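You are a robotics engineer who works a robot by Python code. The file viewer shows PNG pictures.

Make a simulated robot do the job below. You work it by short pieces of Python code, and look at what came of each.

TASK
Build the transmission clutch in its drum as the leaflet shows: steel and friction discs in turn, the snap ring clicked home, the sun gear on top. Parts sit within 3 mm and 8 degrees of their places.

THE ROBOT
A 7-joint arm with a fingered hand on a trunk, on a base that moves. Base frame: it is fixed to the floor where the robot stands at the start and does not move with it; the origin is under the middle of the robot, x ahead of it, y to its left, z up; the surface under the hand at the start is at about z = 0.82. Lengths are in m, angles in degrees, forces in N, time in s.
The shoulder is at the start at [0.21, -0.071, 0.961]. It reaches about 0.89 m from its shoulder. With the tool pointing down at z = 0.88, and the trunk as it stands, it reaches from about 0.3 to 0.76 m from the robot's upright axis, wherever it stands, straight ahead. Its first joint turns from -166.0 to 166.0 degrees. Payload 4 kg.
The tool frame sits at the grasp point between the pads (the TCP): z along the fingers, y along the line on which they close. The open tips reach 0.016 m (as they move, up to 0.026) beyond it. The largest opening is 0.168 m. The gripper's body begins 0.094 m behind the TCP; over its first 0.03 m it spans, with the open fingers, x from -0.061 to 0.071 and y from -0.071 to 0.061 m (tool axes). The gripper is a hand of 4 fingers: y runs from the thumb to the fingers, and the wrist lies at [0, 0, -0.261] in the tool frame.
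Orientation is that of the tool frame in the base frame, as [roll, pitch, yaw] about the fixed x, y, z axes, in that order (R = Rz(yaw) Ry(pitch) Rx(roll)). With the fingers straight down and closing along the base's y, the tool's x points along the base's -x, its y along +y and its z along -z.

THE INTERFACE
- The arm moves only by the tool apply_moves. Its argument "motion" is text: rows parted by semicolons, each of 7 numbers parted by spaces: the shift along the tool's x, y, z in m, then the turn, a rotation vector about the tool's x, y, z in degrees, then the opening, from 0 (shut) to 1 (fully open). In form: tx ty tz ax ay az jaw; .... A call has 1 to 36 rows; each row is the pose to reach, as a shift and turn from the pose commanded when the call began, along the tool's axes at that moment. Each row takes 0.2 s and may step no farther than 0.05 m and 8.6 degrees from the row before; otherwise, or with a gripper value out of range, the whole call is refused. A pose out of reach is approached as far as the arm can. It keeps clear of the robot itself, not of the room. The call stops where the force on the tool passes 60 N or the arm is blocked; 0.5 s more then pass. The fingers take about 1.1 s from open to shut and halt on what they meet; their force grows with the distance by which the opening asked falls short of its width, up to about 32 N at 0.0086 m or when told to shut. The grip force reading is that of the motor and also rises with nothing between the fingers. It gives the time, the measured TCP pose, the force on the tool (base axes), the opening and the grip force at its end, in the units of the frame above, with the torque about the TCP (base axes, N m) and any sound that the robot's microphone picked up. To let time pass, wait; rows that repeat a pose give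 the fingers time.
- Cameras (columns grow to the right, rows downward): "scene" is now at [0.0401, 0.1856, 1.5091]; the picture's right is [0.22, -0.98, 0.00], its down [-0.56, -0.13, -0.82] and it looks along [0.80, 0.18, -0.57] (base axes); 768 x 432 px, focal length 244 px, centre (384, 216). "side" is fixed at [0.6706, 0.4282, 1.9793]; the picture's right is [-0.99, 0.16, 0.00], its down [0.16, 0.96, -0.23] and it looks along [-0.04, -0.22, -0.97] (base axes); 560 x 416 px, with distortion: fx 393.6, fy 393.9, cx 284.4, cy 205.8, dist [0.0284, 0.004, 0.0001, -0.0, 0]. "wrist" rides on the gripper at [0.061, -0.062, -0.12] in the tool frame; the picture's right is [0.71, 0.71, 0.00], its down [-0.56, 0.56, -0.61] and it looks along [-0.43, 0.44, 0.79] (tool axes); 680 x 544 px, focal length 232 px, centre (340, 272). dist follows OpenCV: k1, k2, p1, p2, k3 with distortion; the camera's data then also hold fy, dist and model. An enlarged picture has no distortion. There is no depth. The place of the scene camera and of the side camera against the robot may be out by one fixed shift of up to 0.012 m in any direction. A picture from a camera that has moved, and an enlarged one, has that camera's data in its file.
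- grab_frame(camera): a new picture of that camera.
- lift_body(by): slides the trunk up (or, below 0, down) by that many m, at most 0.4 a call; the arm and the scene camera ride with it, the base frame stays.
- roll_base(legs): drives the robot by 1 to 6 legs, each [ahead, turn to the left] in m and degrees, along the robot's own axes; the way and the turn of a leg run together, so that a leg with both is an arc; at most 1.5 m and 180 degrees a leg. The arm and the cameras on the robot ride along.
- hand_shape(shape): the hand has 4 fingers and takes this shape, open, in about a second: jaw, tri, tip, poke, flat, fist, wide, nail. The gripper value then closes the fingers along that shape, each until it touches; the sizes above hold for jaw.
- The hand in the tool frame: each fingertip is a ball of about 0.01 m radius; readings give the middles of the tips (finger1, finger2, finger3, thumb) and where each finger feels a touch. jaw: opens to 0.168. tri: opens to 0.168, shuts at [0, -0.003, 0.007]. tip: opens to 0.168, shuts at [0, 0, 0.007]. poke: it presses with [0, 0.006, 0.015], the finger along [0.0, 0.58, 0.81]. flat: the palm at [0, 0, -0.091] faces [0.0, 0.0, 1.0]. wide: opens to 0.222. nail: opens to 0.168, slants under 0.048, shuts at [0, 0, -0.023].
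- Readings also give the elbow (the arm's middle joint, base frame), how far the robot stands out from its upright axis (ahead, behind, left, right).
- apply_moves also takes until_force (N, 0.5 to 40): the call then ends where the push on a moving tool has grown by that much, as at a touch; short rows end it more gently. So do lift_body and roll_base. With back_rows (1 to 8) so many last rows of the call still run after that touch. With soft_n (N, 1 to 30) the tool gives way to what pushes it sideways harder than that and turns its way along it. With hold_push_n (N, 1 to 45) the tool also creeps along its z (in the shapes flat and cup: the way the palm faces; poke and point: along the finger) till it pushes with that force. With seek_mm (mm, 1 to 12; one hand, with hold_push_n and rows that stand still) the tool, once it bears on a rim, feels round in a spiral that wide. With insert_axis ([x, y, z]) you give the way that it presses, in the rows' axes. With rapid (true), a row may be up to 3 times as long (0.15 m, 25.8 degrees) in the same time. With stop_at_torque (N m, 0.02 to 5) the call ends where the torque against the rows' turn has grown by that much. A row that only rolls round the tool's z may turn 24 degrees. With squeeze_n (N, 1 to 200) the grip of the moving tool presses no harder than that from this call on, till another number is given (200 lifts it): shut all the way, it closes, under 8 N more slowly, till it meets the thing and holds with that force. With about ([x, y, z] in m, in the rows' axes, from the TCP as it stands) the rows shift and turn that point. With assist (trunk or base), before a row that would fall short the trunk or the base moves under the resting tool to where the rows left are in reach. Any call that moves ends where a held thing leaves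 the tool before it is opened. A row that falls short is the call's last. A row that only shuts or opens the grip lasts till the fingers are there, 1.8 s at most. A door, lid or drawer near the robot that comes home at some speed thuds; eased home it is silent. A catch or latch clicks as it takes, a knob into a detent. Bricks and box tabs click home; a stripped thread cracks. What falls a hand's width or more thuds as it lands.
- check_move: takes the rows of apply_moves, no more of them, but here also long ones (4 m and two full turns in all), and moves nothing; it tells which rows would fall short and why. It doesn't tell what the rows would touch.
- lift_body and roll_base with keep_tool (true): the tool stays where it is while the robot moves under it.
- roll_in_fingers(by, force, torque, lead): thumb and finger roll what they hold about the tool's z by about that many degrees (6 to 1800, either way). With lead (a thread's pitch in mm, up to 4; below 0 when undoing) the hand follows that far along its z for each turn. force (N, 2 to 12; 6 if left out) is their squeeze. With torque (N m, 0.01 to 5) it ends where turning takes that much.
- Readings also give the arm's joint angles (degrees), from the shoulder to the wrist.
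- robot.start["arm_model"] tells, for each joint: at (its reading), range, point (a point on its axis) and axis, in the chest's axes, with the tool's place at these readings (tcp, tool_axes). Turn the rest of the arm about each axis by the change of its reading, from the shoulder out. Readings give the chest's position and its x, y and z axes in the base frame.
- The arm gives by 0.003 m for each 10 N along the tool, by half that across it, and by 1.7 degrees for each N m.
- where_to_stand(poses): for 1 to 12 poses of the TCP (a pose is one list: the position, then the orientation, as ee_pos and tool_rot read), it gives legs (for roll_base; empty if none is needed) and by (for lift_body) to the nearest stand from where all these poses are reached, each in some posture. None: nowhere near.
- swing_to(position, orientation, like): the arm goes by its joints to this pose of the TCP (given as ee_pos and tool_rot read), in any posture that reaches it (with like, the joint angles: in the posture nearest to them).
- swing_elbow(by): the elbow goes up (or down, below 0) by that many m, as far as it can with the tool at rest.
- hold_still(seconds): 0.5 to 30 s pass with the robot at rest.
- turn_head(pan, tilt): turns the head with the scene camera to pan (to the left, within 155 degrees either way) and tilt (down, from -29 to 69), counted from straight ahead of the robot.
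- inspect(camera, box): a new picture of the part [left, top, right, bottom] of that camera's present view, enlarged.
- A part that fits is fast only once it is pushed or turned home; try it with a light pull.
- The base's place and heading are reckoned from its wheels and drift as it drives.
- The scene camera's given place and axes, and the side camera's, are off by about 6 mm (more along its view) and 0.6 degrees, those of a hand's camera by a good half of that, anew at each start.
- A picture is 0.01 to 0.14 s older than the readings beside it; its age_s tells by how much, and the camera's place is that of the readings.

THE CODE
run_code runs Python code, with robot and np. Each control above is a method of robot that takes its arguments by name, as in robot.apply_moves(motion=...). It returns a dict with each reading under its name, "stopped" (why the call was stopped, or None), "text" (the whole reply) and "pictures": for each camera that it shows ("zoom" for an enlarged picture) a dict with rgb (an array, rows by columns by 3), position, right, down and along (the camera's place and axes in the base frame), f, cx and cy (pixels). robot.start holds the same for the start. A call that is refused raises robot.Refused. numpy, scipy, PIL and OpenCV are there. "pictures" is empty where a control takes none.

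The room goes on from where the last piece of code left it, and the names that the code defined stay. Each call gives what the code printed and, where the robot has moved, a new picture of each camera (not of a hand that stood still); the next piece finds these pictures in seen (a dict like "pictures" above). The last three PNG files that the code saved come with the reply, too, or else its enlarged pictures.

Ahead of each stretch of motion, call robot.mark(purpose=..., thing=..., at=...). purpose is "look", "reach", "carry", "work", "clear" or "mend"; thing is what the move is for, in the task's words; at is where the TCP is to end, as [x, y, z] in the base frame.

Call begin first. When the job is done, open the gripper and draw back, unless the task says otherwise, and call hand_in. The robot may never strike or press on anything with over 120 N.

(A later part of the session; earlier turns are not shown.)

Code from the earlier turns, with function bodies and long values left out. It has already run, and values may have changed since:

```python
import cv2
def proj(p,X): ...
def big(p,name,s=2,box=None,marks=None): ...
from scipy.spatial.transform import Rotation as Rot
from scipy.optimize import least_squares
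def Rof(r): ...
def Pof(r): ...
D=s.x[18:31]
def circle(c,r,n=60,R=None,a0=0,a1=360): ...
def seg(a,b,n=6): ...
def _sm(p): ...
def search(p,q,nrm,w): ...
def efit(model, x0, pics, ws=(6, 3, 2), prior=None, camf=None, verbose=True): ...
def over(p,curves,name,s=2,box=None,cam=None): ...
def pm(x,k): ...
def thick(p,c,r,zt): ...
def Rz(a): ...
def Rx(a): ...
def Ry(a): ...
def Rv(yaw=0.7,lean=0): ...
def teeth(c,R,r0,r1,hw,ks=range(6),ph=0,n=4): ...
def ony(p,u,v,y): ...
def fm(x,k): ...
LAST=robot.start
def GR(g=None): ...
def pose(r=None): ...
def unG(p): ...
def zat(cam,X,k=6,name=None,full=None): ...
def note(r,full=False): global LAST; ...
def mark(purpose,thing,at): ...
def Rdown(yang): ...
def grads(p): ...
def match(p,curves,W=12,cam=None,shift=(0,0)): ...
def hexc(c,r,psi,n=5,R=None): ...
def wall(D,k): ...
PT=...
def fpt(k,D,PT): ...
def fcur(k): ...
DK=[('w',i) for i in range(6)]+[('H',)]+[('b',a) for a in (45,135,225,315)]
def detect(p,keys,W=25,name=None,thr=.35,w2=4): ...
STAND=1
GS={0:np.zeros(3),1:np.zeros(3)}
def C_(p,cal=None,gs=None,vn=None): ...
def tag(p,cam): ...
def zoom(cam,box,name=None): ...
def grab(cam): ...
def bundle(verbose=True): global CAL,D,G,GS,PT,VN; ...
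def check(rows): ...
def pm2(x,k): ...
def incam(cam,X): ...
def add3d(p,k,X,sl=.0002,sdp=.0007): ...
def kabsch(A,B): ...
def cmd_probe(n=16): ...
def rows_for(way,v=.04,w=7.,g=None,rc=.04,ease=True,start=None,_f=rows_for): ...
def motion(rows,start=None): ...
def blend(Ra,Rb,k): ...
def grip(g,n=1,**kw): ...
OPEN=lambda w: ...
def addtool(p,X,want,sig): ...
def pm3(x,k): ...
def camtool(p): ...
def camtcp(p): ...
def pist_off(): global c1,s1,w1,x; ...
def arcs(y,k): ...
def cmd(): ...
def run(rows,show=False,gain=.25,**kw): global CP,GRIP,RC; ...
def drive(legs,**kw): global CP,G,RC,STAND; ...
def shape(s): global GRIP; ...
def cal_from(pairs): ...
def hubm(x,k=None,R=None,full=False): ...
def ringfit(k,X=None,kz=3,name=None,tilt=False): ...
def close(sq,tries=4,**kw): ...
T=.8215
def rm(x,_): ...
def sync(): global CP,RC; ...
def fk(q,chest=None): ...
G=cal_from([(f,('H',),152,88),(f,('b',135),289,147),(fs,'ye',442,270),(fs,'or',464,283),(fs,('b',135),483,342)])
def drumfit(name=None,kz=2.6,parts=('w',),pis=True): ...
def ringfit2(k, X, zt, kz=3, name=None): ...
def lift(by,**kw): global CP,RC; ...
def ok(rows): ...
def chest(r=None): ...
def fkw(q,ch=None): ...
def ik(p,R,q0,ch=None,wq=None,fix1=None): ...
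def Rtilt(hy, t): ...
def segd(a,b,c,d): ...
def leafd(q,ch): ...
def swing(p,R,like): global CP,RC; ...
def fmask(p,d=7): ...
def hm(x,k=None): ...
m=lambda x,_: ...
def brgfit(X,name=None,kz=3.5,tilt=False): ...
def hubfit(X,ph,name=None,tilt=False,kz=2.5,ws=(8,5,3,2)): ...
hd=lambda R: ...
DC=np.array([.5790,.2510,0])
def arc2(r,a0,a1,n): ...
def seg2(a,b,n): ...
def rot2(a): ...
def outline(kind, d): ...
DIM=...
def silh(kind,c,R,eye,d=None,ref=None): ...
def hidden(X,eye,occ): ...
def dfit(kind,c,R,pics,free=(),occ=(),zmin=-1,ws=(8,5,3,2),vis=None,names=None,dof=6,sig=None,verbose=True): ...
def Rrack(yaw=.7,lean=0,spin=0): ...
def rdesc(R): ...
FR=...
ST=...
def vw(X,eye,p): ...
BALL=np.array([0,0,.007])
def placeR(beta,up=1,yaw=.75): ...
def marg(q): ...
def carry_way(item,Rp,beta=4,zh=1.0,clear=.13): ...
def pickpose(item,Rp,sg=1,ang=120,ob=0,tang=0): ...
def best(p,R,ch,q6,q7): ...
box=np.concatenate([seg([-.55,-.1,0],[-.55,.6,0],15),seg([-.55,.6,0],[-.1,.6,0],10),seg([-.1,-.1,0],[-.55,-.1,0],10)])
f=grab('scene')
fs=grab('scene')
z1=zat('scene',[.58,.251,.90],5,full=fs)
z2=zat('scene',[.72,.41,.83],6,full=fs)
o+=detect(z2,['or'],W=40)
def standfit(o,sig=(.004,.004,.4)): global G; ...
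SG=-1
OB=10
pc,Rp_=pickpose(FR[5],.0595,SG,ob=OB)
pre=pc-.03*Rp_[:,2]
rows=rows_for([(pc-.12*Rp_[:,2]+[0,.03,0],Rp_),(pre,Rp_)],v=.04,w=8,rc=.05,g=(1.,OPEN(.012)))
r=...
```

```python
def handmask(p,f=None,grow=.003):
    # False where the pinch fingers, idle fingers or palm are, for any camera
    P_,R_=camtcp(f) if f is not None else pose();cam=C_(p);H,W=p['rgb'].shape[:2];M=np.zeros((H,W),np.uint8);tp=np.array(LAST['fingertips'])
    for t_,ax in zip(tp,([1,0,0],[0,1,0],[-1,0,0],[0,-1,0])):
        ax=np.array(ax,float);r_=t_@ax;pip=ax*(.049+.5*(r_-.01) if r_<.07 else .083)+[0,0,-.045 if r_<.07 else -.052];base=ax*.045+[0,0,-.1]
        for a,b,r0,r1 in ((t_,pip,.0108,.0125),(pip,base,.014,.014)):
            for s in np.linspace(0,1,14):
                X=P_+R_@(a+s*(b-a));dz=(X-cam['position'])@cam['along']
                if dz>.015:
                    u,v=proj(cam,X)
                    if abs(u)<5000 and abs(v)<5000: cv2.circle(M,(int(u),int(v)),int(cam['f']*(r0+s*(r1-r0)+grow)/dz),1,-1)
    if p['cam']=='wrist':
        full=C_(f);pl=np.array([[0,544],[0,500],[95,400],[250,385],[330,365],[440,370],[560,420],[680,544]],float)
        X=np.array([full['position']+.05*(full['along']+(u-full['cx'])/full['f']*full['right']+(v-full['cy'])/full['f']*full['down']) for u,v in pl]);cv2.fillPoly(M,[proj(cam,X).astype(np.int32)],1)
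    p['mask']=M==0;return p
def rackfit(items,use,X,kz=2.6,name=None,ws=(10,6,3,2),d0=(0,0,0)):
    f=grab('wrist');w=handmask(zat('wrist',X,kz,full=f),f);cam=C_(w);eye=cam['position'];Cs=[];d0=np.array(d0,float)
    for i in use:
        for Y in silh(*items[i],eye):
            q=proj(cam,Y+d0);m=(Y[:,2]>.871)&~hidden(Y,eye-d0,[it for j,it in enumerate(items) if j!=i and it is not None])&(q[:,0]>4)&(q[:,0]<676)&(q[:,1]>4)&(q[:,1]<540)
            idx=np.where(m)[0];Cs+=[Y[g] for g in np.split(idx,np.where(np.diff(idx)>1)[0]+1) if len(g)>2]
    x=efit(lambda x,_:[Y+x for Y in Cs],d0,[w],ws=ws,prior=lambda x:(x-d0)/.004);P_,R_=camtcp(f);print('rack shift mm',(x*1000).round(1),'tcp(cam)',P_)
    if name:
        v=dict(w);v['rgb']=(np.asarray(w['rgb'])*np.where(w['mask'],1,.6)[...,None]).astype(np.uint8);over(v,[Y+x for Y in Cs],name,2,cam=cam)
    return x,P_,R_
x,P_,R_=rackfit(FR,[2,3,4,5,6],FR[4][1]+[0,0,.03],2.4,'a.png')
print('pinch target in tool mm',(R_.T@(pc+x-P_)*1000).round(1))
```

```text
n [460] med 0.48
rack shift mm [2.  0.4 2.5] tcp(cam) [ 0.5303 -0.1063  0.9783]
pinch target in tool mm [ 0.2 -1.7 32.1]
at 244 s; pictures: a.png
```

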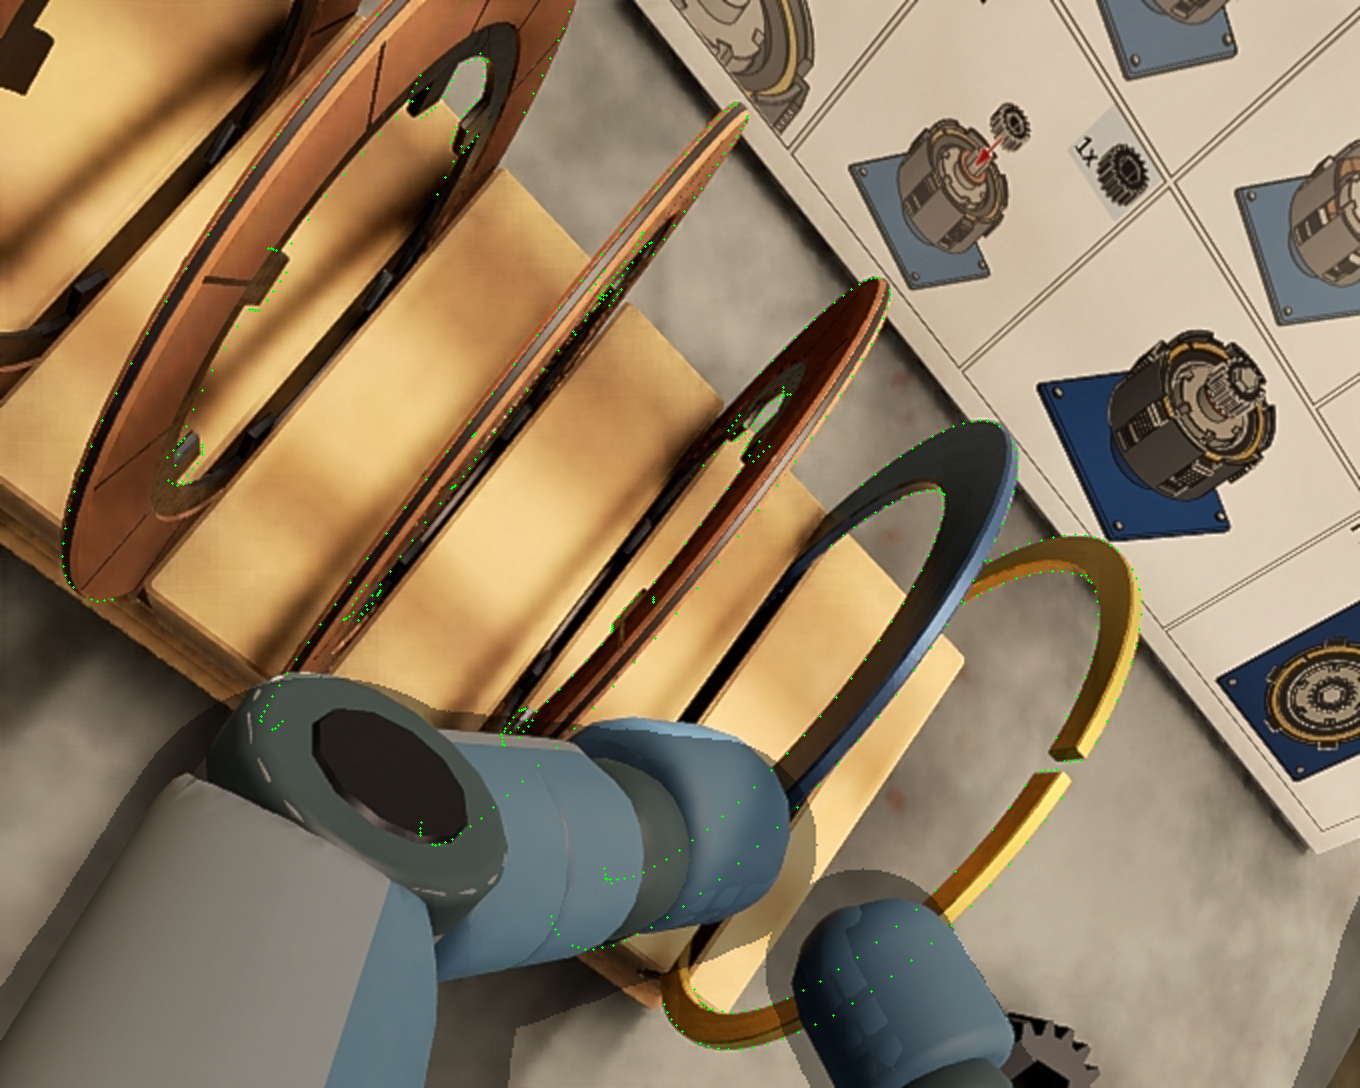

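```python
sync();p0,R0=cmd();d=R_.T@(pc+x-P_);tg=p0+R0@(d+[0,.0005,0])
rows=rows_for([(tg-.016*Rp_[:,2],Rp_),(tg,Rp_)],v=.006,rc=0,g=OPEN(.009))
r=run(rows,show=True,until_force=2)
x,P_,R_=rackfit(FR,[2,3,4,5,6],FR[4][1]+[0,0,.04],2.0,'a.png',ws=(6,3,2),d0=x)
print('pinch target in tool mm',(R_.T@(pc+x-P_)*1000).round(1))
```

```text
t 245.8 p [ 0.5509 -0.1037  0.9497] rot [-179.9, -40.0, 1.5] F [0.7, 0.1, -1.3] M [0.0, -0.05, 0.01] w 0.0101 g 0.0 stop None
    joints allow a turn about the tool's z of: [90.0, -250.0]
    err mm [-0.2  0.5 -3.6] deg [ 0.08  0.   -0.15] q [51.1, -1.6, 47.3, 60.8, -28.0, 34.5, 77.0] chest z 1.0518
    tips [[0.1243, 0.0, -0.0119], [-0.0005, 0.0138, 0.0068], [-0.1243, 0.0007, -0.0127], [-0.0006, -0.0141, 0.0058]]
n [272] med 0.5
rack shift mm [0.8 0.9 2.9] tcp(cam) [ 0.5509 -0.1036  0.9509]
pinch target in tool mm [ 1.4  0.2 -3.3]
at 246 s; pictures: scene, wrist, side, a.png
```

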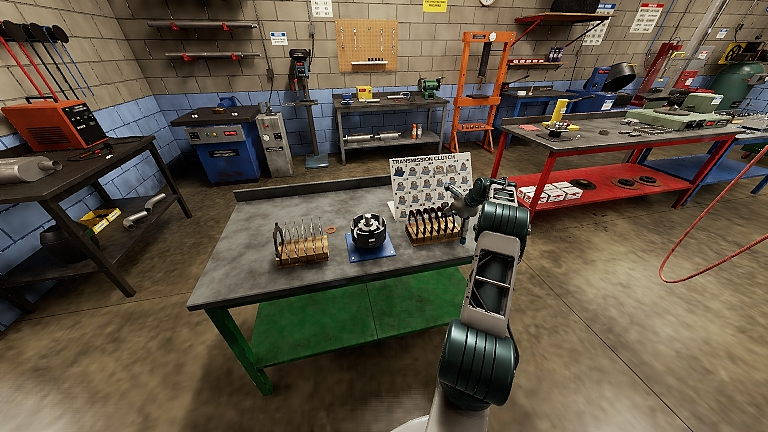

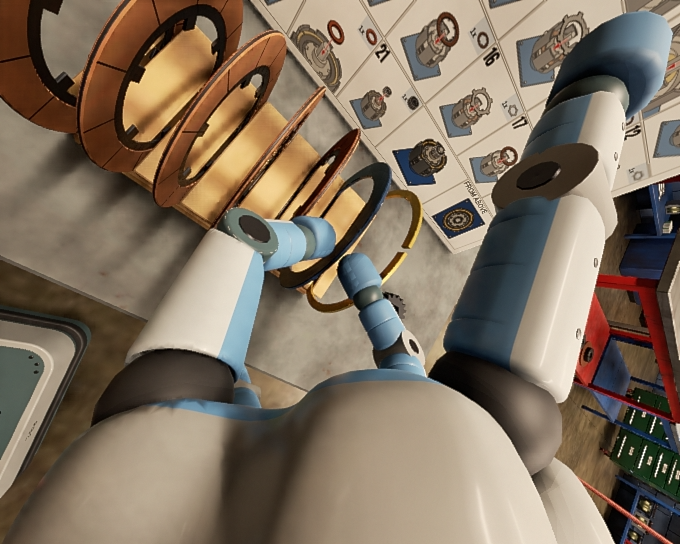

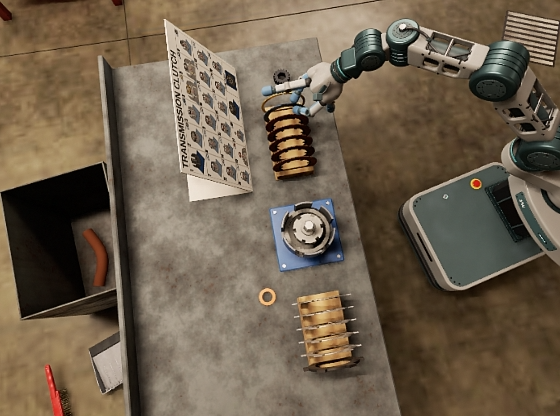

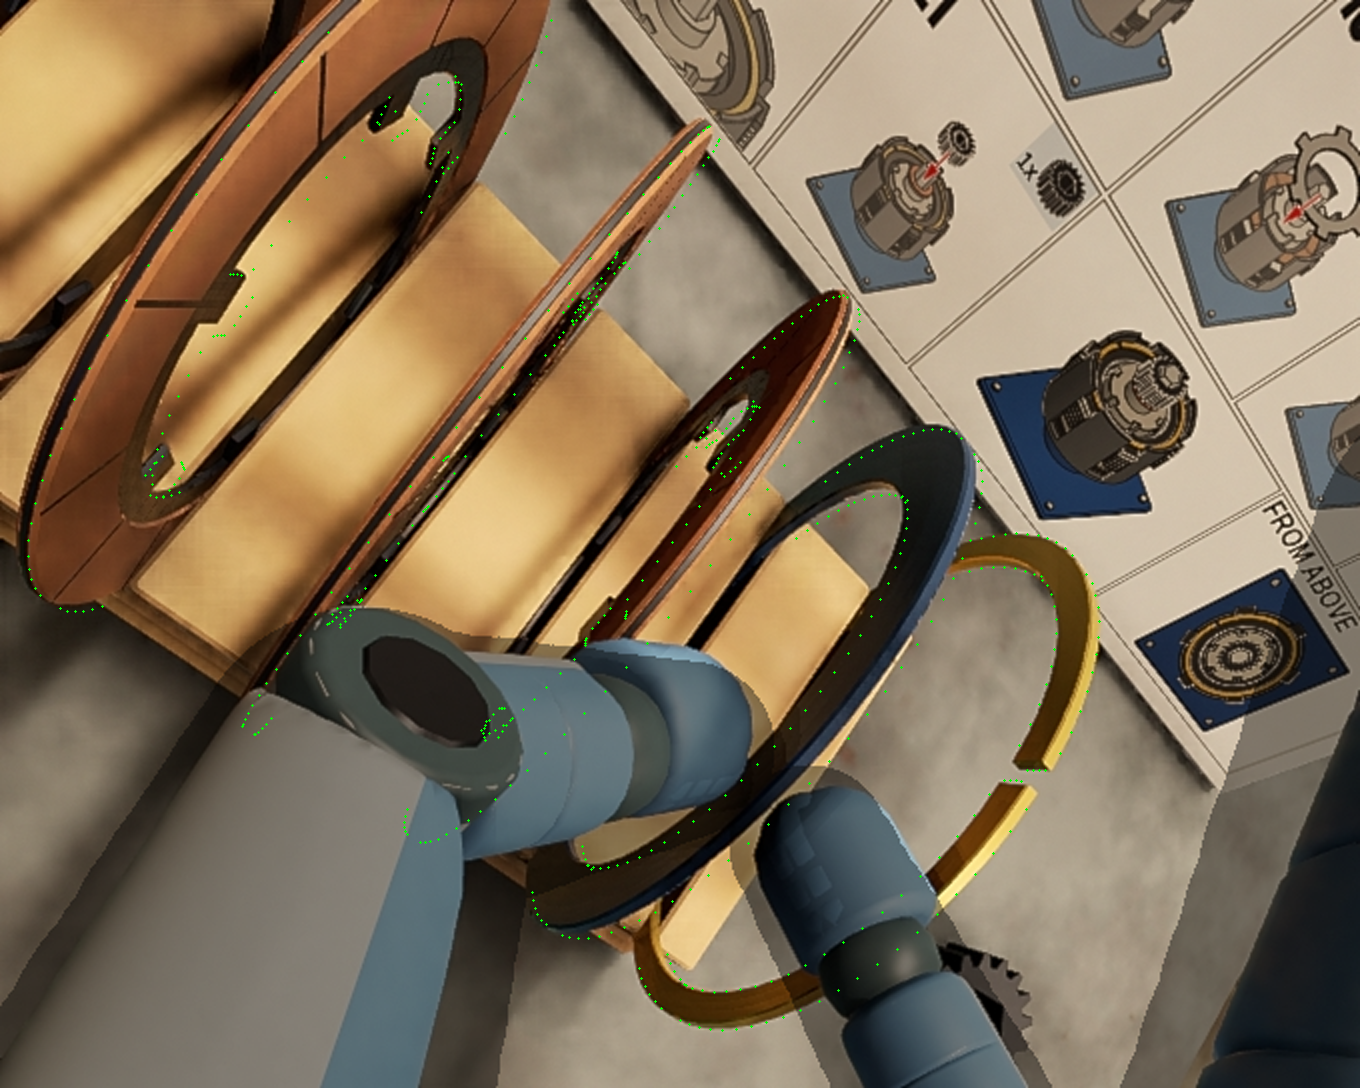

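```python
DIM['fric']['t']=.003
x,P_,R_=rackfit(FR,[2,3,4,5,6],FR[4][1]+[0,0,.04],2.0,'b.png',ws=(14,9,5,3,2),d0=[.002,.0004,.0025])
print('pinch target in tool mm',(R_.T@(pc+x-P_)*1000).round(1))
r=close(25)
if r['grip_force']>15:
    mark('carry','cushion ring',[D[0]-.06,D[1],.925])
    p0,R0=cmd();r=run([(p0+[0,0,dz],R0,0.) for dz in (.005,.013,.024,.036,.047,.052)],show=True,until_force=8)
f=grab('wrist');big(f,'a.png',2)
```

```text
n [356] med 0.57
rack shift mm [2.  1.5 0.5] tcp(cam) [ 0.5509 -0.1036  0.9509]
pinch target in tool mm [ 0.7 -0.4 -0.7]
t 247.2 p [ 0.551  -0.1037  0.9495] rot [-179.9, -40.0, 1.5] F [-0.7, -0.4, 0.2] M [-0.05, 0.02, -0.03] w 0.0008 g 25.3 stop None
    mean force: [0.17, 0.05, 0.08]
    touch: [-, [-0.0006, -0.0004, 0.0059], -, [0.0005, -0.0022, 0.0051]]
    joints allow a turn about the tool's z of: [90.0, -250.0]
    err mm [-0.1  0.4 -2.9] deg [ 0.06  0.   -0.11] q [51.1, -1.6, 47.3, 60.9, -27.9, 34.4, 76.9] chest z 1.0518
    tips [[0.1116, 0.0006, -0.003], [0.0004, 0.0077, 0.0065], [-0.1126, 0.0008, -0.0028], [-0.0001, -0.0088, 0.005]]
t 249.7 p [ 0.5507 -0.1043  1.0016] rot [-179.9, -40.0, 1.6] F [-0.9, -1.0, -0.8] M [0.01, 0.02, 0.01] w 0.0008 g 25.7 stop None
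    touch: [-, [0.0008, 0.0008, 0.0064], -, [0.0, -0.0022, 0.0051]]
    joints allow a turn about the tool's z of: [90.0, -260.0]
    err mm [-0.3 -0.3 -2.1] deg [0.04 0.   0.02] q [51.0, -1.0, 46.4, 52.0, -32.4, 43.1, 83.2] chest z 1.0518
    tips [[0.0979, 0.0005, 0.005], [0.0004, 0.0077, 0.0065], [-0.0984, 0.0001, 0.0052], [-0.0001, -0.0088, 0.005]]
at 250 s; pictures: scene, wrist, side, b.png, a.png
```

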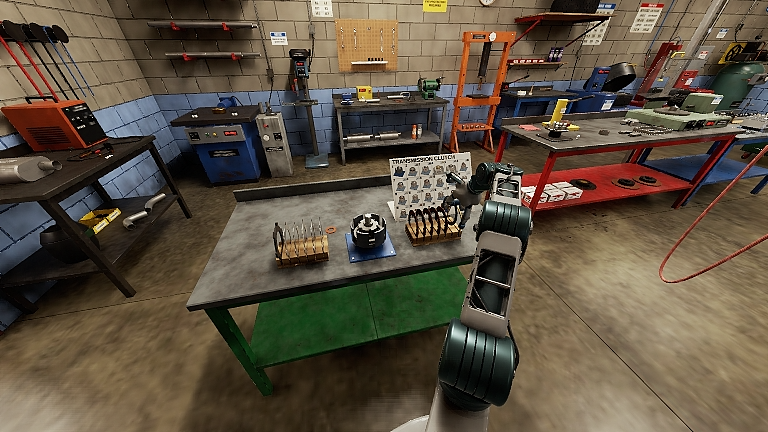

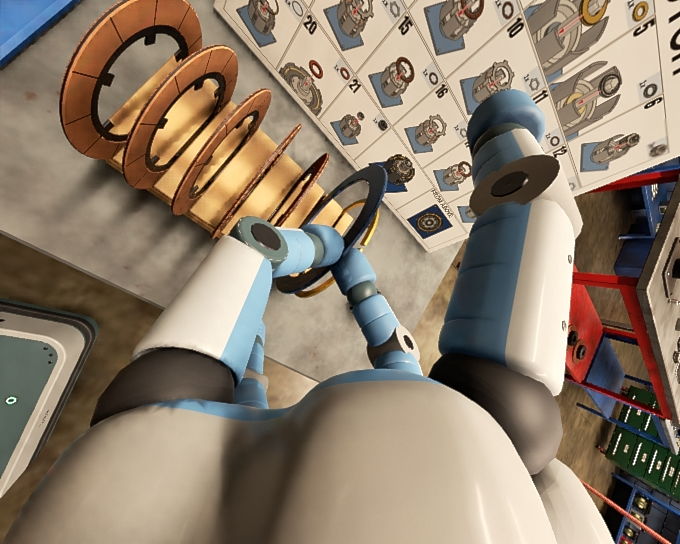

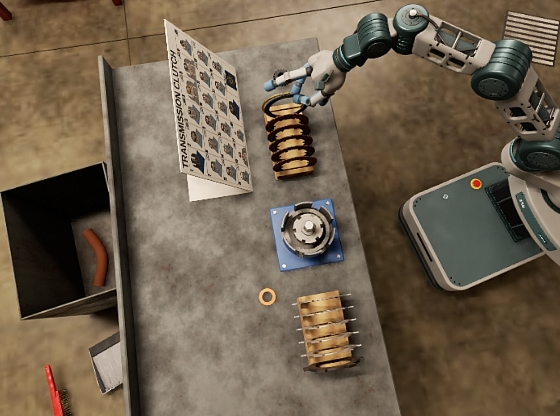

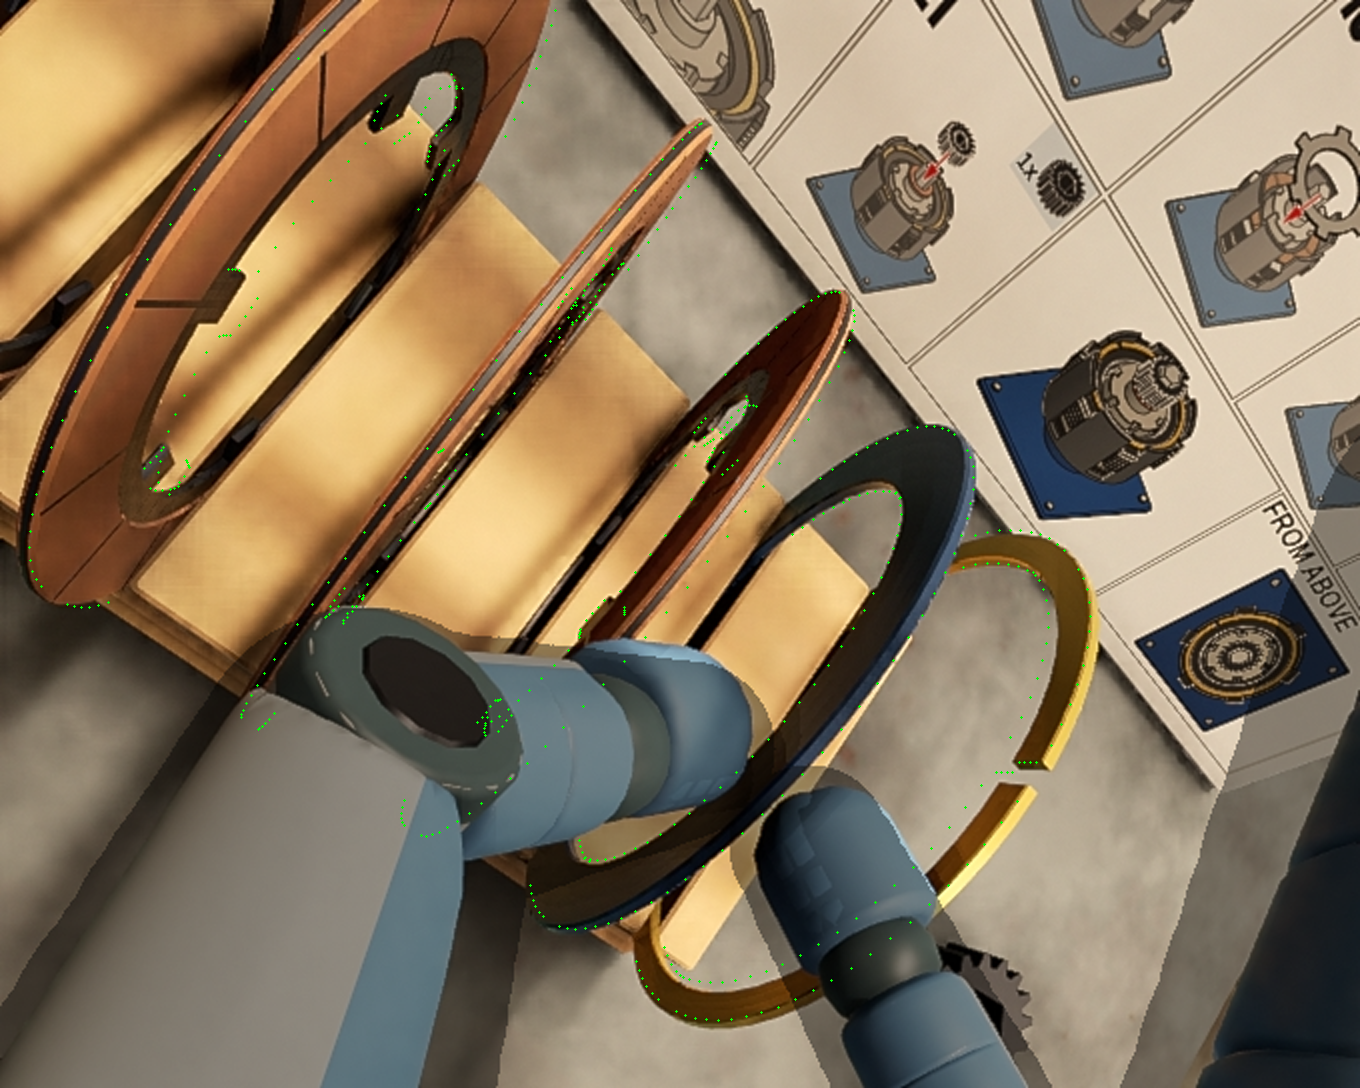

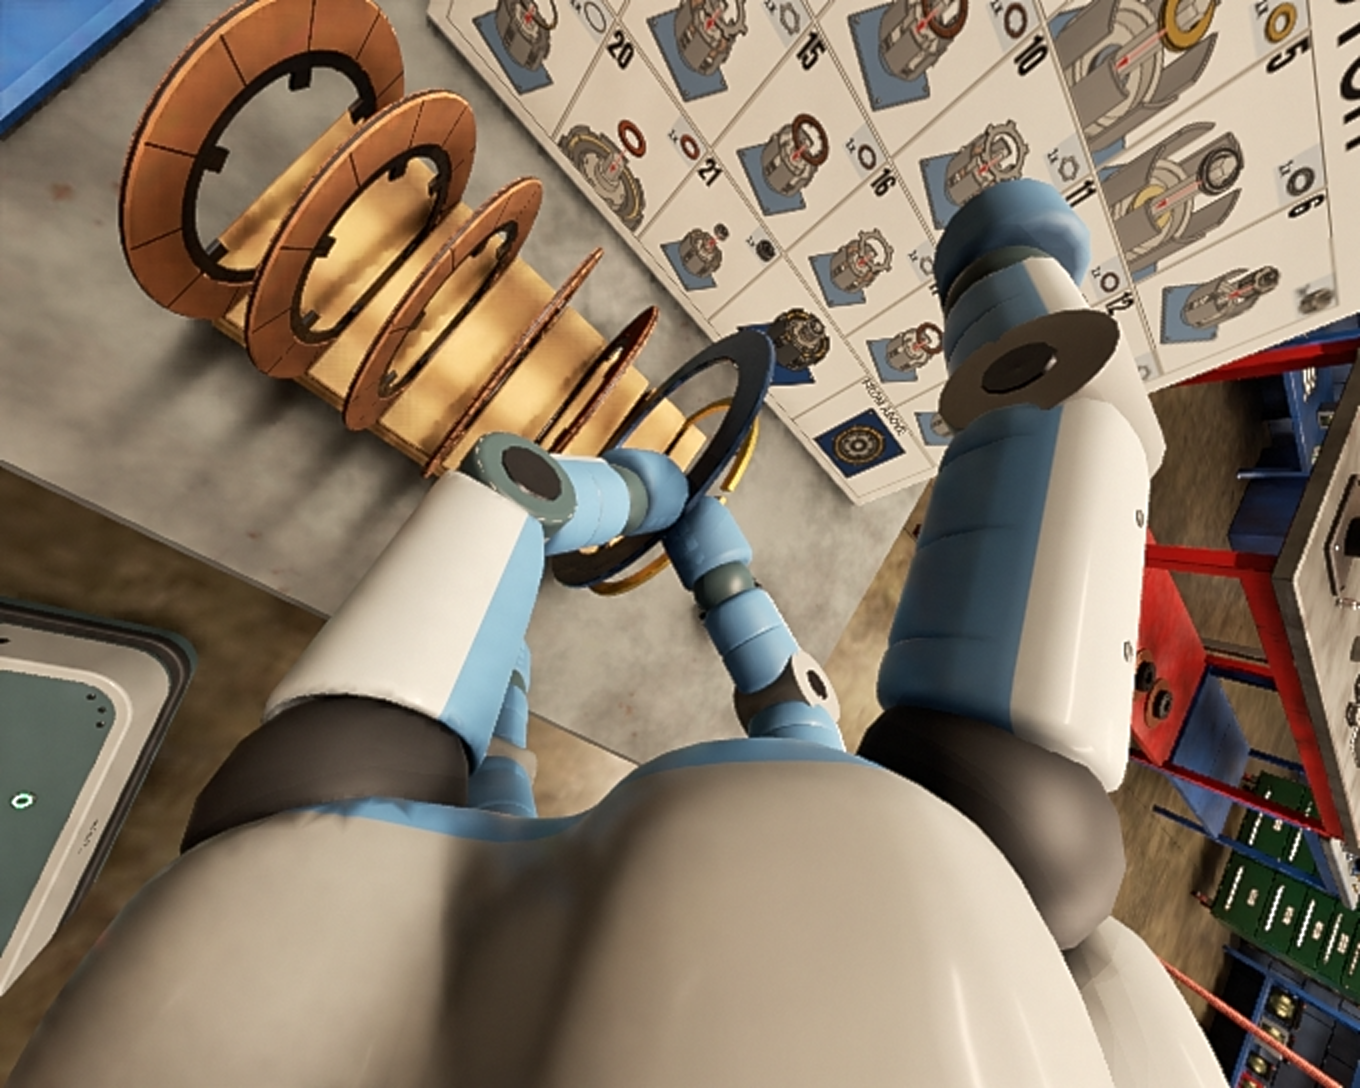

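```python
def handpts(idle=.099):
    P=[];rad=[]
    for ax,tip in (([0,1,0],[0,.009,.006]),([0,-1,0],[0,-.009,.006]),([1,0,0],[idle,0,.005 if idle<.11 else -.012]),([-1,0,0],[-idle,0,.005 if idle<.11 else -.012])):
        ax=np.array(ax,float);tip=np.array(tip);pip=ax*(.05 if ax[0]==0 else .085)+[0,0,-.047]
        for a,b,r_ in ((tip,pip,.0105),(pip,ax*.045+[0,0,-.1],.014)):
            for s in np.linspace(0,1,6): P.append(a+s*(b-a));rad.append(r_)
    for z in (-.125,-.17,-.23): P.append([0,0,z]);rad.append(.065 if z>-.15 else .045)
    P.append([.072,-.073,-.135]);rad.append(.035)
    return np.array(P),np.array(rad)
def sd_cyl(X,c,ax,r_,h):
    Y=X-c;a=Y@ax;b=np.linalg.norm(Y-a[:,None]*ax,axis=1);d=np.c_[b-r_,abs(a)-h];return np.minimum(d.max(1),0)+np.linalg.norm(np.maximum(d,0),axis=1)
def sd_box(X,lo,hi):
    d=np.maximum(np.array(lo)-X,X-np.array(hi));return np.minimum(d.max(1),0)+np.linalg.norm(np.maximum(d,0),axis=1)
def obst(X,skip=None):
    o={'drum':sd_cyl(X,np.array([DC[0],DC[1],.88]),np.array([0,0,1.]),.073,.059),'shaft':sd_cyl(X,np.array([DC[0],DC[1],.93]),np.array([0,0,1.]),.0137,.0465),'table':sd_box(X,[.41,-.42,.7],[1.12,.92,T]),'rackF':sd_box(X,[.527,-.155,.8],[.64,.078,.867]),'rackS':sd_box(X,[.52,.42,.8],[.63,.62,.867])}
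    n=np.array([.849,0,-.529]);o['leaf']=np.where((X[:,1]<.12)&(X[:,2]<1.11),-(X-[.709,0,.829])@n,1)
    for nm,L in (('F',FR),('S',ST)):
        for i,it in enumerate(L):
            if it is not None and it is not skip and not (nm,i) in GONE: o[nm+str(i)]=sd_cyl(X,it[1],it[2][:,2],max(DIM[it[0]]['ro'],DIM[it[0]].get('rt',0)),DIM[it[0]]['t']/2+.0005)
    return o
def clearance(rows,held=None,idle=.099,verbose=False):
    HP,rad=handpts(idle);res=[]
    for p,R,g in rows:
        o=obst(p+HP@R.T);a=min((float((v-rad).min()),k) for k,v in o.items());b=(1,'')
        if held:
            kind,c,Rd=held;X=np.concatenate(outline(kind,DIM[kind]));X=p+(c+np.c_[X,0*X[:,0]]@Rd.T)@R.T;b=min((float(v.min()),k) for k,v in obst(X).items())
        res.append('%s%d/%s%d'%(a[1],a[0]*1000,b[1],b[0]*1000))
    print(' '.join(res))
GONE={('F',5)}
HELD=['cush',Rp_.T@(FR[5][1]-pc),Rp_.T@FR[5][2]]
def placeq(held,c,beta=0,yaw=None):
    # tool pose that puts the held disc's centre at c, level but for a pitch beta (far side down)
    Rq=Rz(.75)@Ry(beta)@Rz(OB)@placeR(0,-1,0);return np.array(c)-Rq@held[1],Rq
ph,Rq=placeq(HELD,[DC[0],DC[1],.995]);p0,R0=cmd()
way=[(p0+[-.09,0,.075],R0),(ph+[-.03,-.03,.05],Rq),(ph,Rq)]
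rows=rows_for(way,v=.035,w=7,rc=.05);print(len(rows));clearance(rows,HELD)
q=np.array(LAST['joint angles']);ch=chest()
for p,R,g in rows: q,e=ik(p,R,q,ch)
print(q.round(),e);print(ok(rows+[(ph-[0,0,.04],Rq,0.),(ph-[0,0,.075],Rq,0.)]))
```

```text
22
F650/rackF26 F679/F428 F6108/F427 F4128/F425 F4135/F424 F3132/F419 F4127/F422 F4120/F318 F3113/F321 F3106/F222 F2100/F226 F295/F130 F191/F137 F187/F043 F086/F052 F085/F067 F088/shaft73 drum89/shaft69 drum76/shaft63 drum51/shaft47 drum28/shaft39 drum18/shaft41
[ 51. -42.  33. 129. -21. -71. -20.] 6.780465386835703e-07
True
at 250 s; pictures: scene, wrist, side
```

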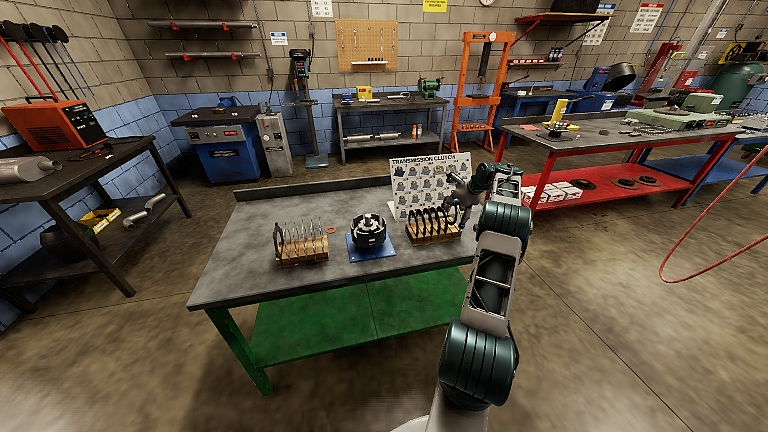

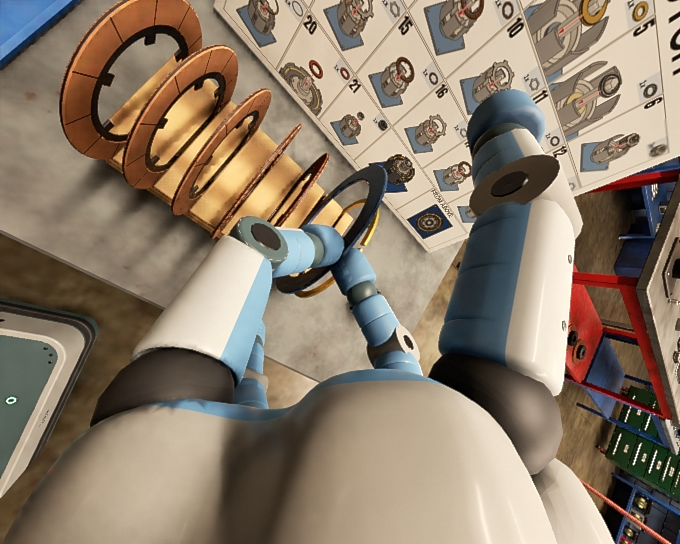

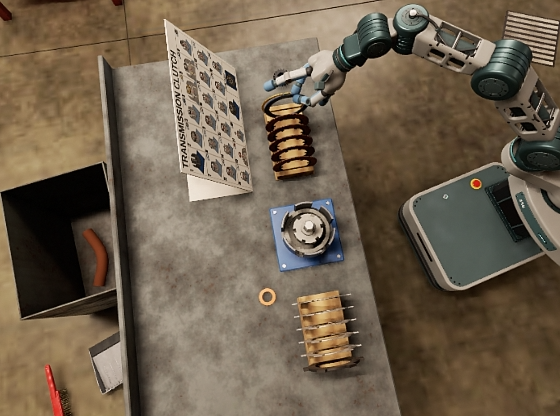

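```python
way=[(p0+[-.095,0,.10],R0),(ph+[-.03,-.03,.06],Rq),(ph,Rq)]
rows=rows_for(way,v=.035,w=7,rc=.05);clearance(rows,HELD)
if ok(rows): r=run(rows,show=True)
p,R=pose();c=p+R@HELD[1];Rd=R@HELD[2]
def views(X,ks=6,kc=6,kw=2.2):
    fd=grab('side');fs=grab('scene');fw=grab('wrist')
    return [handmask(zat('side',X,ks,full=fd),fw),handmask(zat('scene',X,kc,full=fs),fw),handmask(zat('wrist',X,kw,full=fw),fw)],fw
V,fw=views([DC[0]-.01,DC[1],.96])
for v,n in zip(V,'abc'): over(v,silh('cush',c,Rd,C_(v)['position'])+sum([wall(D,k) for k in range(6)],[]),n+'.png',2)
```

```text
F650/rackF28 F681/F428 F6113/F428 F6140/F436 F4155/F444 F4157/F444 F4148/F441 F4140/F341 F3132/F339 F3124/F342 F3118/F241 F2111/F246 F2106/F149 F1102/F055 F199/F060 F097/F069 F096/F083 F099/shaft83 drum94/shaft79 drum78/shaft69 drum51/shaft50 drum28/shaft40 drum18/shaft41
t 254.8 p [0.5111 0.2485 0.9954] rot [90.1, -0.1, 101.7] F [0.1, -1.3, -1.1] M [0.0, 0.06, 0.03] w 0.0017 g 24.5 stop None
    touch: [-, [-0.0006, 0.003, 0.005], -, [0.0, -0.0022, 0.0062]]
    joints allow a turn about the tool's z of: [250.0, -180.0]
    err mm [-1.6 -0.4  0.4] deg [0.08 0.12 0.09] q [51.5, -41.9, 33.1, 129.1, -21.8, -70.9, -20.6] chest z 1.0523
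    tips [[0.0979, 0.0005, 0.005], [0.0004, 0.0077, 0.0065], [-0.0972, 0.0004, 0.005], [-0.0001, -0.0088, 0.005]]
at 255 s; pictures: scene, wrist, side, a.png, b.png, c.png
```

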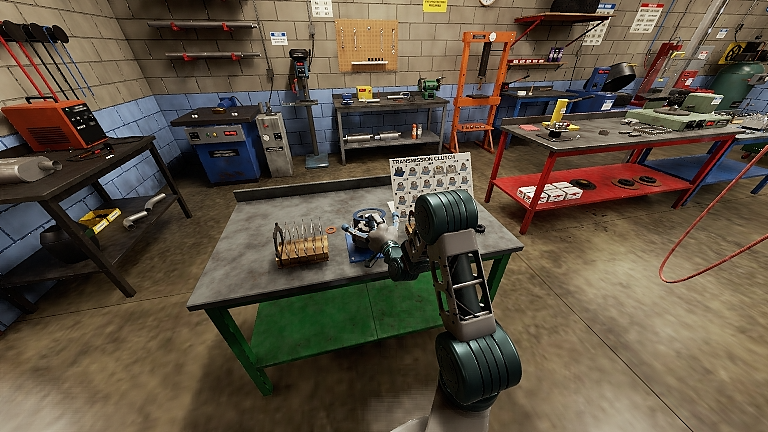

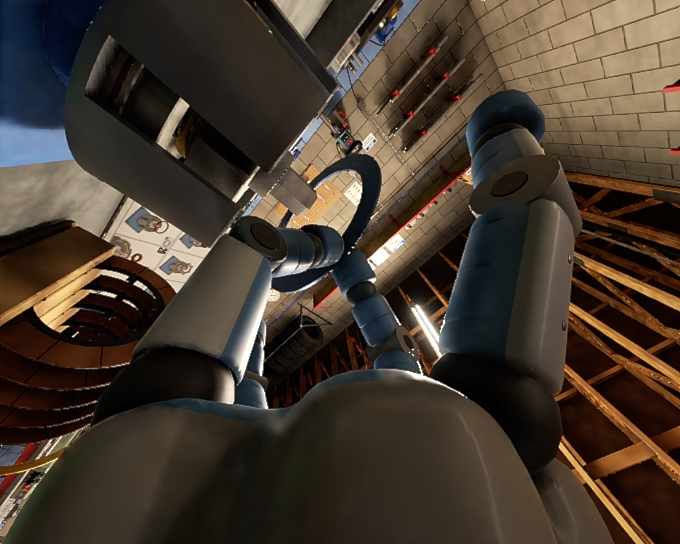

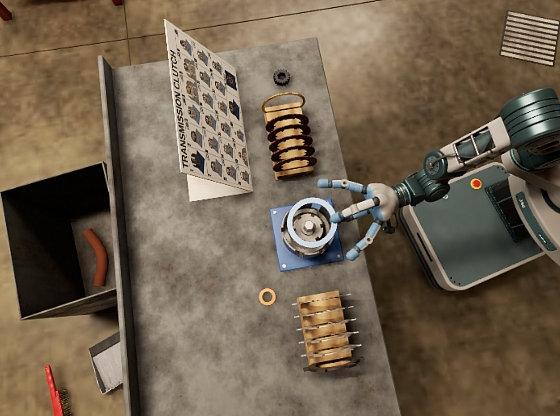

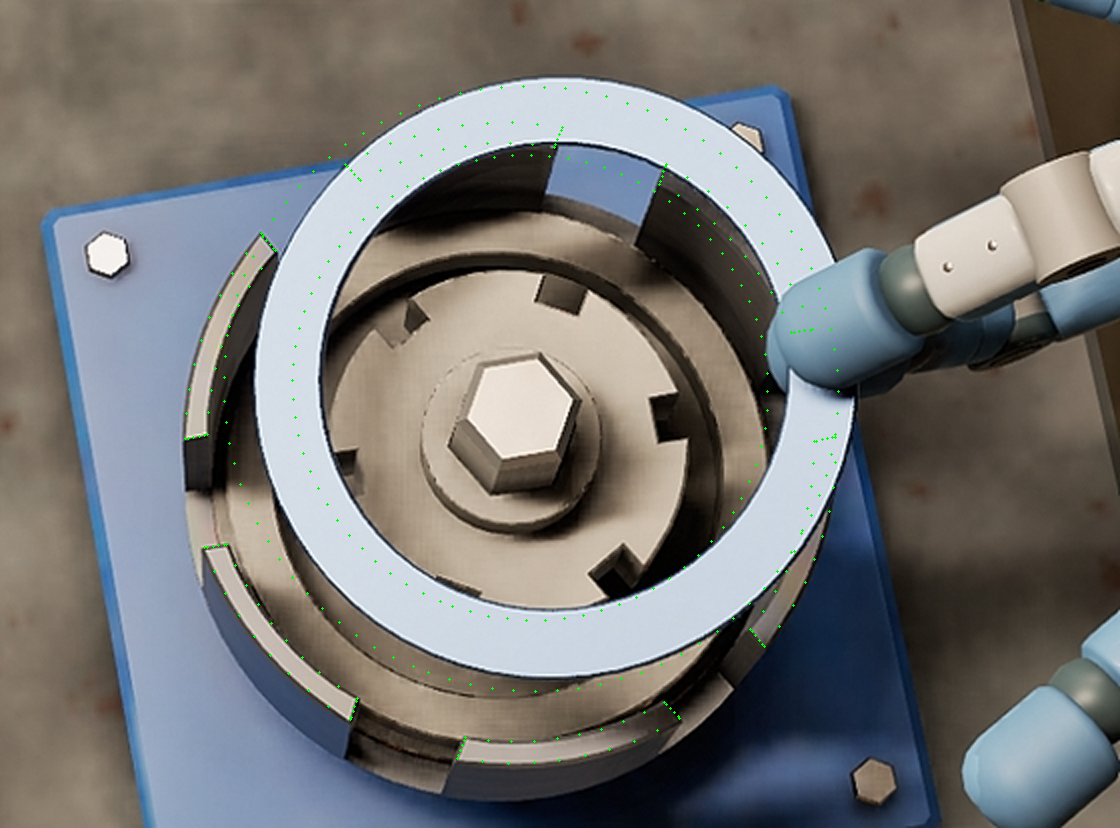

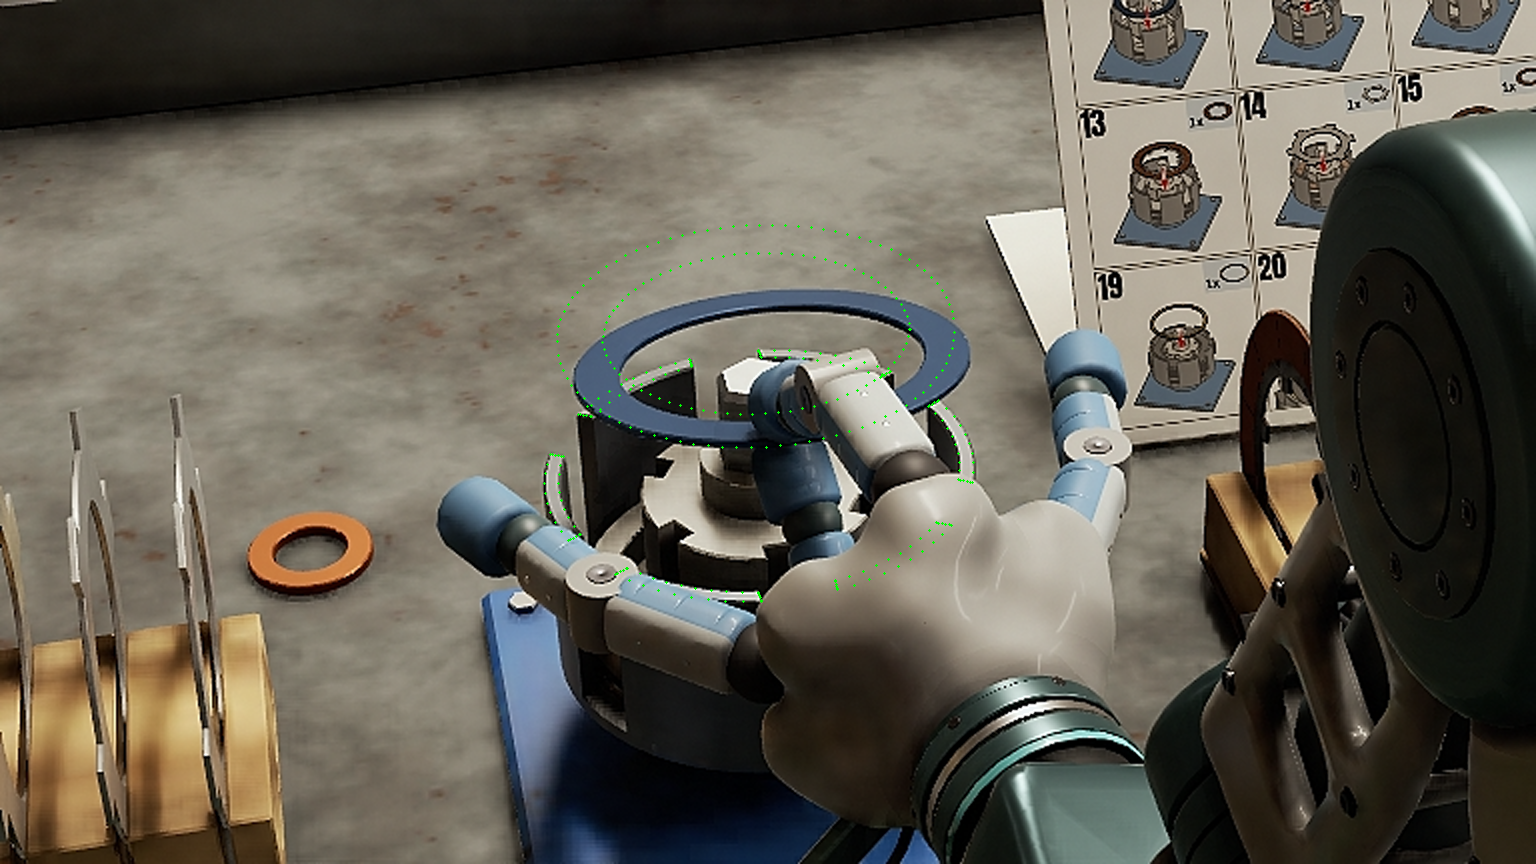

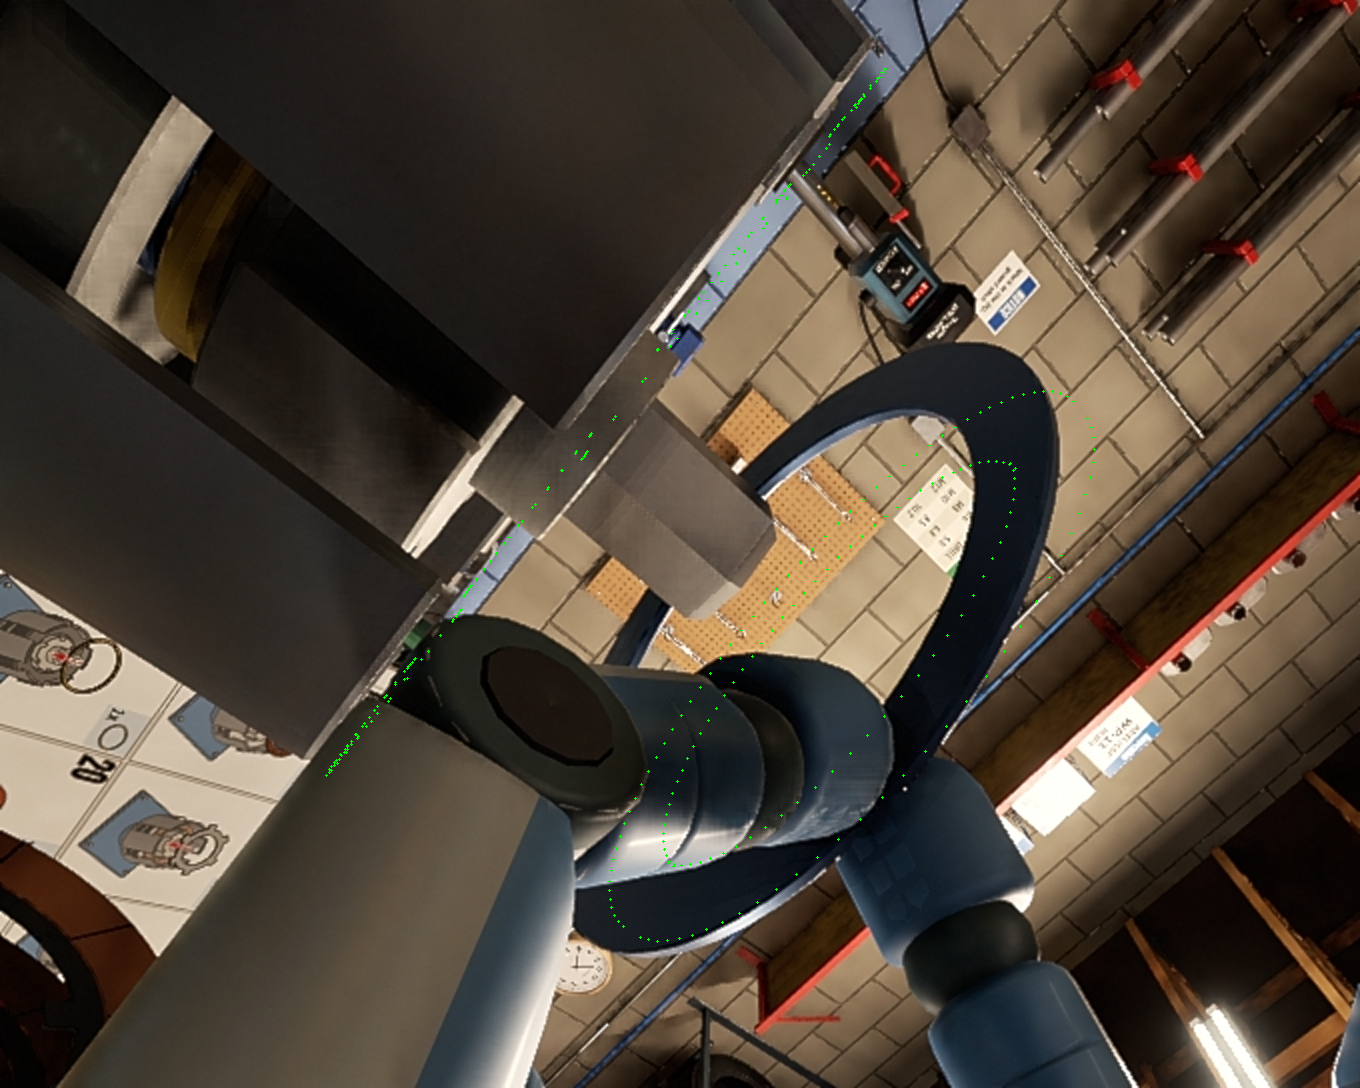

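```python
from scipy.optimize import minimize
def gradmap(p,s):
    im=np.log(np.asarray(p['rgb']).astype(np.float32)+12);im=cv2.GaussianBlur(im,(0,0),1.0);gx=cv2.Sobel(im,cv2.CV_32F,1,0);gy=cv2.Sobel(im,cv2.CV_32F,0,1)
    J=np.stack([(gx*gx).sum(2),(gx*gy).sum(2),(gy*gy).sum(2)],2);m=np.sqrt(J[...,0]+J[...,2])+1e-6;J*=(np.minimum(m,1.0)/m**2)[...,None]
    if 'mask' in p: J*=p['mask'][...,None]
    return cv2.GaussianBlur(J,(0,0),s)
def coarse(kind,c,R,pics,piv,ranges,n=1500,seed=0):
    # random search over shift and turn about the pinch point
    cams=[C_(p) for p in pics];rng=np.random.default_rng(seed);ranges=np.array(ranges,float);S=[]
    for cam in cams:
        L=silh(kind,c,R,cam['position']);S.append((np.concatenate(L),np.concatenate([np.gradient(X,axis=0) for X in L])))
    def ap(x):
        Q=Rot.from_rotvec(np.radians(x[3:])).as_matrix();return Q,piv+x[:3]-Q@piv
    def score(x,Js):
        Q,t=ap(x);s=0
        for (X,Tn),cam,J in zip(S,cams,Js):
            Y=X@Q.T+t;q=proj(cam,Y);d=proj(cam,Y+.05*Tn@Q.T)-q;d/=np.linalg.norm(d,axis=1)[:,None]+1e-12
            H,W=J.shape[:2];j=J[np.clip(q[:,1].astype(int),0,H-1),np.clip(q[:,0].astype(int),0,W-1)]
            s+=np.mean(j[:,0]*d[:,1]**2-2*j[:,1]*d[:,0]*d[:,1]+j[:,2]*d[:,0]**2-.35*(j[:,0]+j[:,2]))
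        return s
    X=rng.uniform(-1,1,(n,6))*ranges;X[0]=0;sc=ranges/4
    for s_ in (5,3,1.5):
        Js=[gradmap(p,s_) for p in pics]
        for it in range(4):
            v=np.array([score(x,Js) for x in X]);top=X[np.argsort(-v)[:12]];X=np.r_[top,np.repeat(top,20,0)+rng.normal(size=(240,6))*sc];sc=sc*.75
    Q,t=ap(top[0]);return Q@c+t,Q@R
def ddesc(c,R):
    n=R[:,2]*np.sign(R[2,2]);e=R[:,0];sp=(np.degrees(np.arctan2(e[1],e[0]))-.75+30)%60-30
    return 'centre-drum mm %s z %.4f pitch(far down) %.1f roll(left down) %.1f spin %.1f'%(((c[:2]-DS)*1000).round(1),c[2],np.degrees(np.arcsin(n[0])),np.degrees(np.arcsin(n[1])),sp)
DS=D[:2].copy()
piv=p+R@BALL;Q=Ry(11);c1,R1=coarse('cush',piv+Q@(c-piv),Q@Rd,V[:2],piv,[.008,.008,.005,5,6,0])
c1,R1,_=dfit('cush',c1,R1,V[:2],ws=(4,3,2),sig=[.01]*5+[.0001],names=['a.png','b.png']);print(ddesc(c1,R1))
c2,R2=coarse('cush',piv+Q@(c-piv),Q@Rd,V[2:],piv,[.003,.003,.002,5,6,5])
c2,R2,_=dfit('cush',c2,R2,V[2:],ws=(4,3,2),sig=[.01]*5+[.0001],names=['c.png']);print(ddesc(c2,R2));print('true-read mm',(c1-c2)*1000,camtcp(fw)[0])
```

```text
n [155, 132] med 0.27
centre-drum mm [-6.9 -4.8] z 0.9852 pitch(far down) 11.8 roll(left down) 0.1 spin 0.6
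n [85] med 0.28
centre-drum mm [-5.8 -3.8] z 0.9825 pitch(far down) 11.9 roll(left down) -0.1 spin -0.4
true-read mm [-1.0879 -0.9482  2.7367] [0.5114 0.2502 0.9955]
at 255 s; pictures: a.png, b.png, c.png
```

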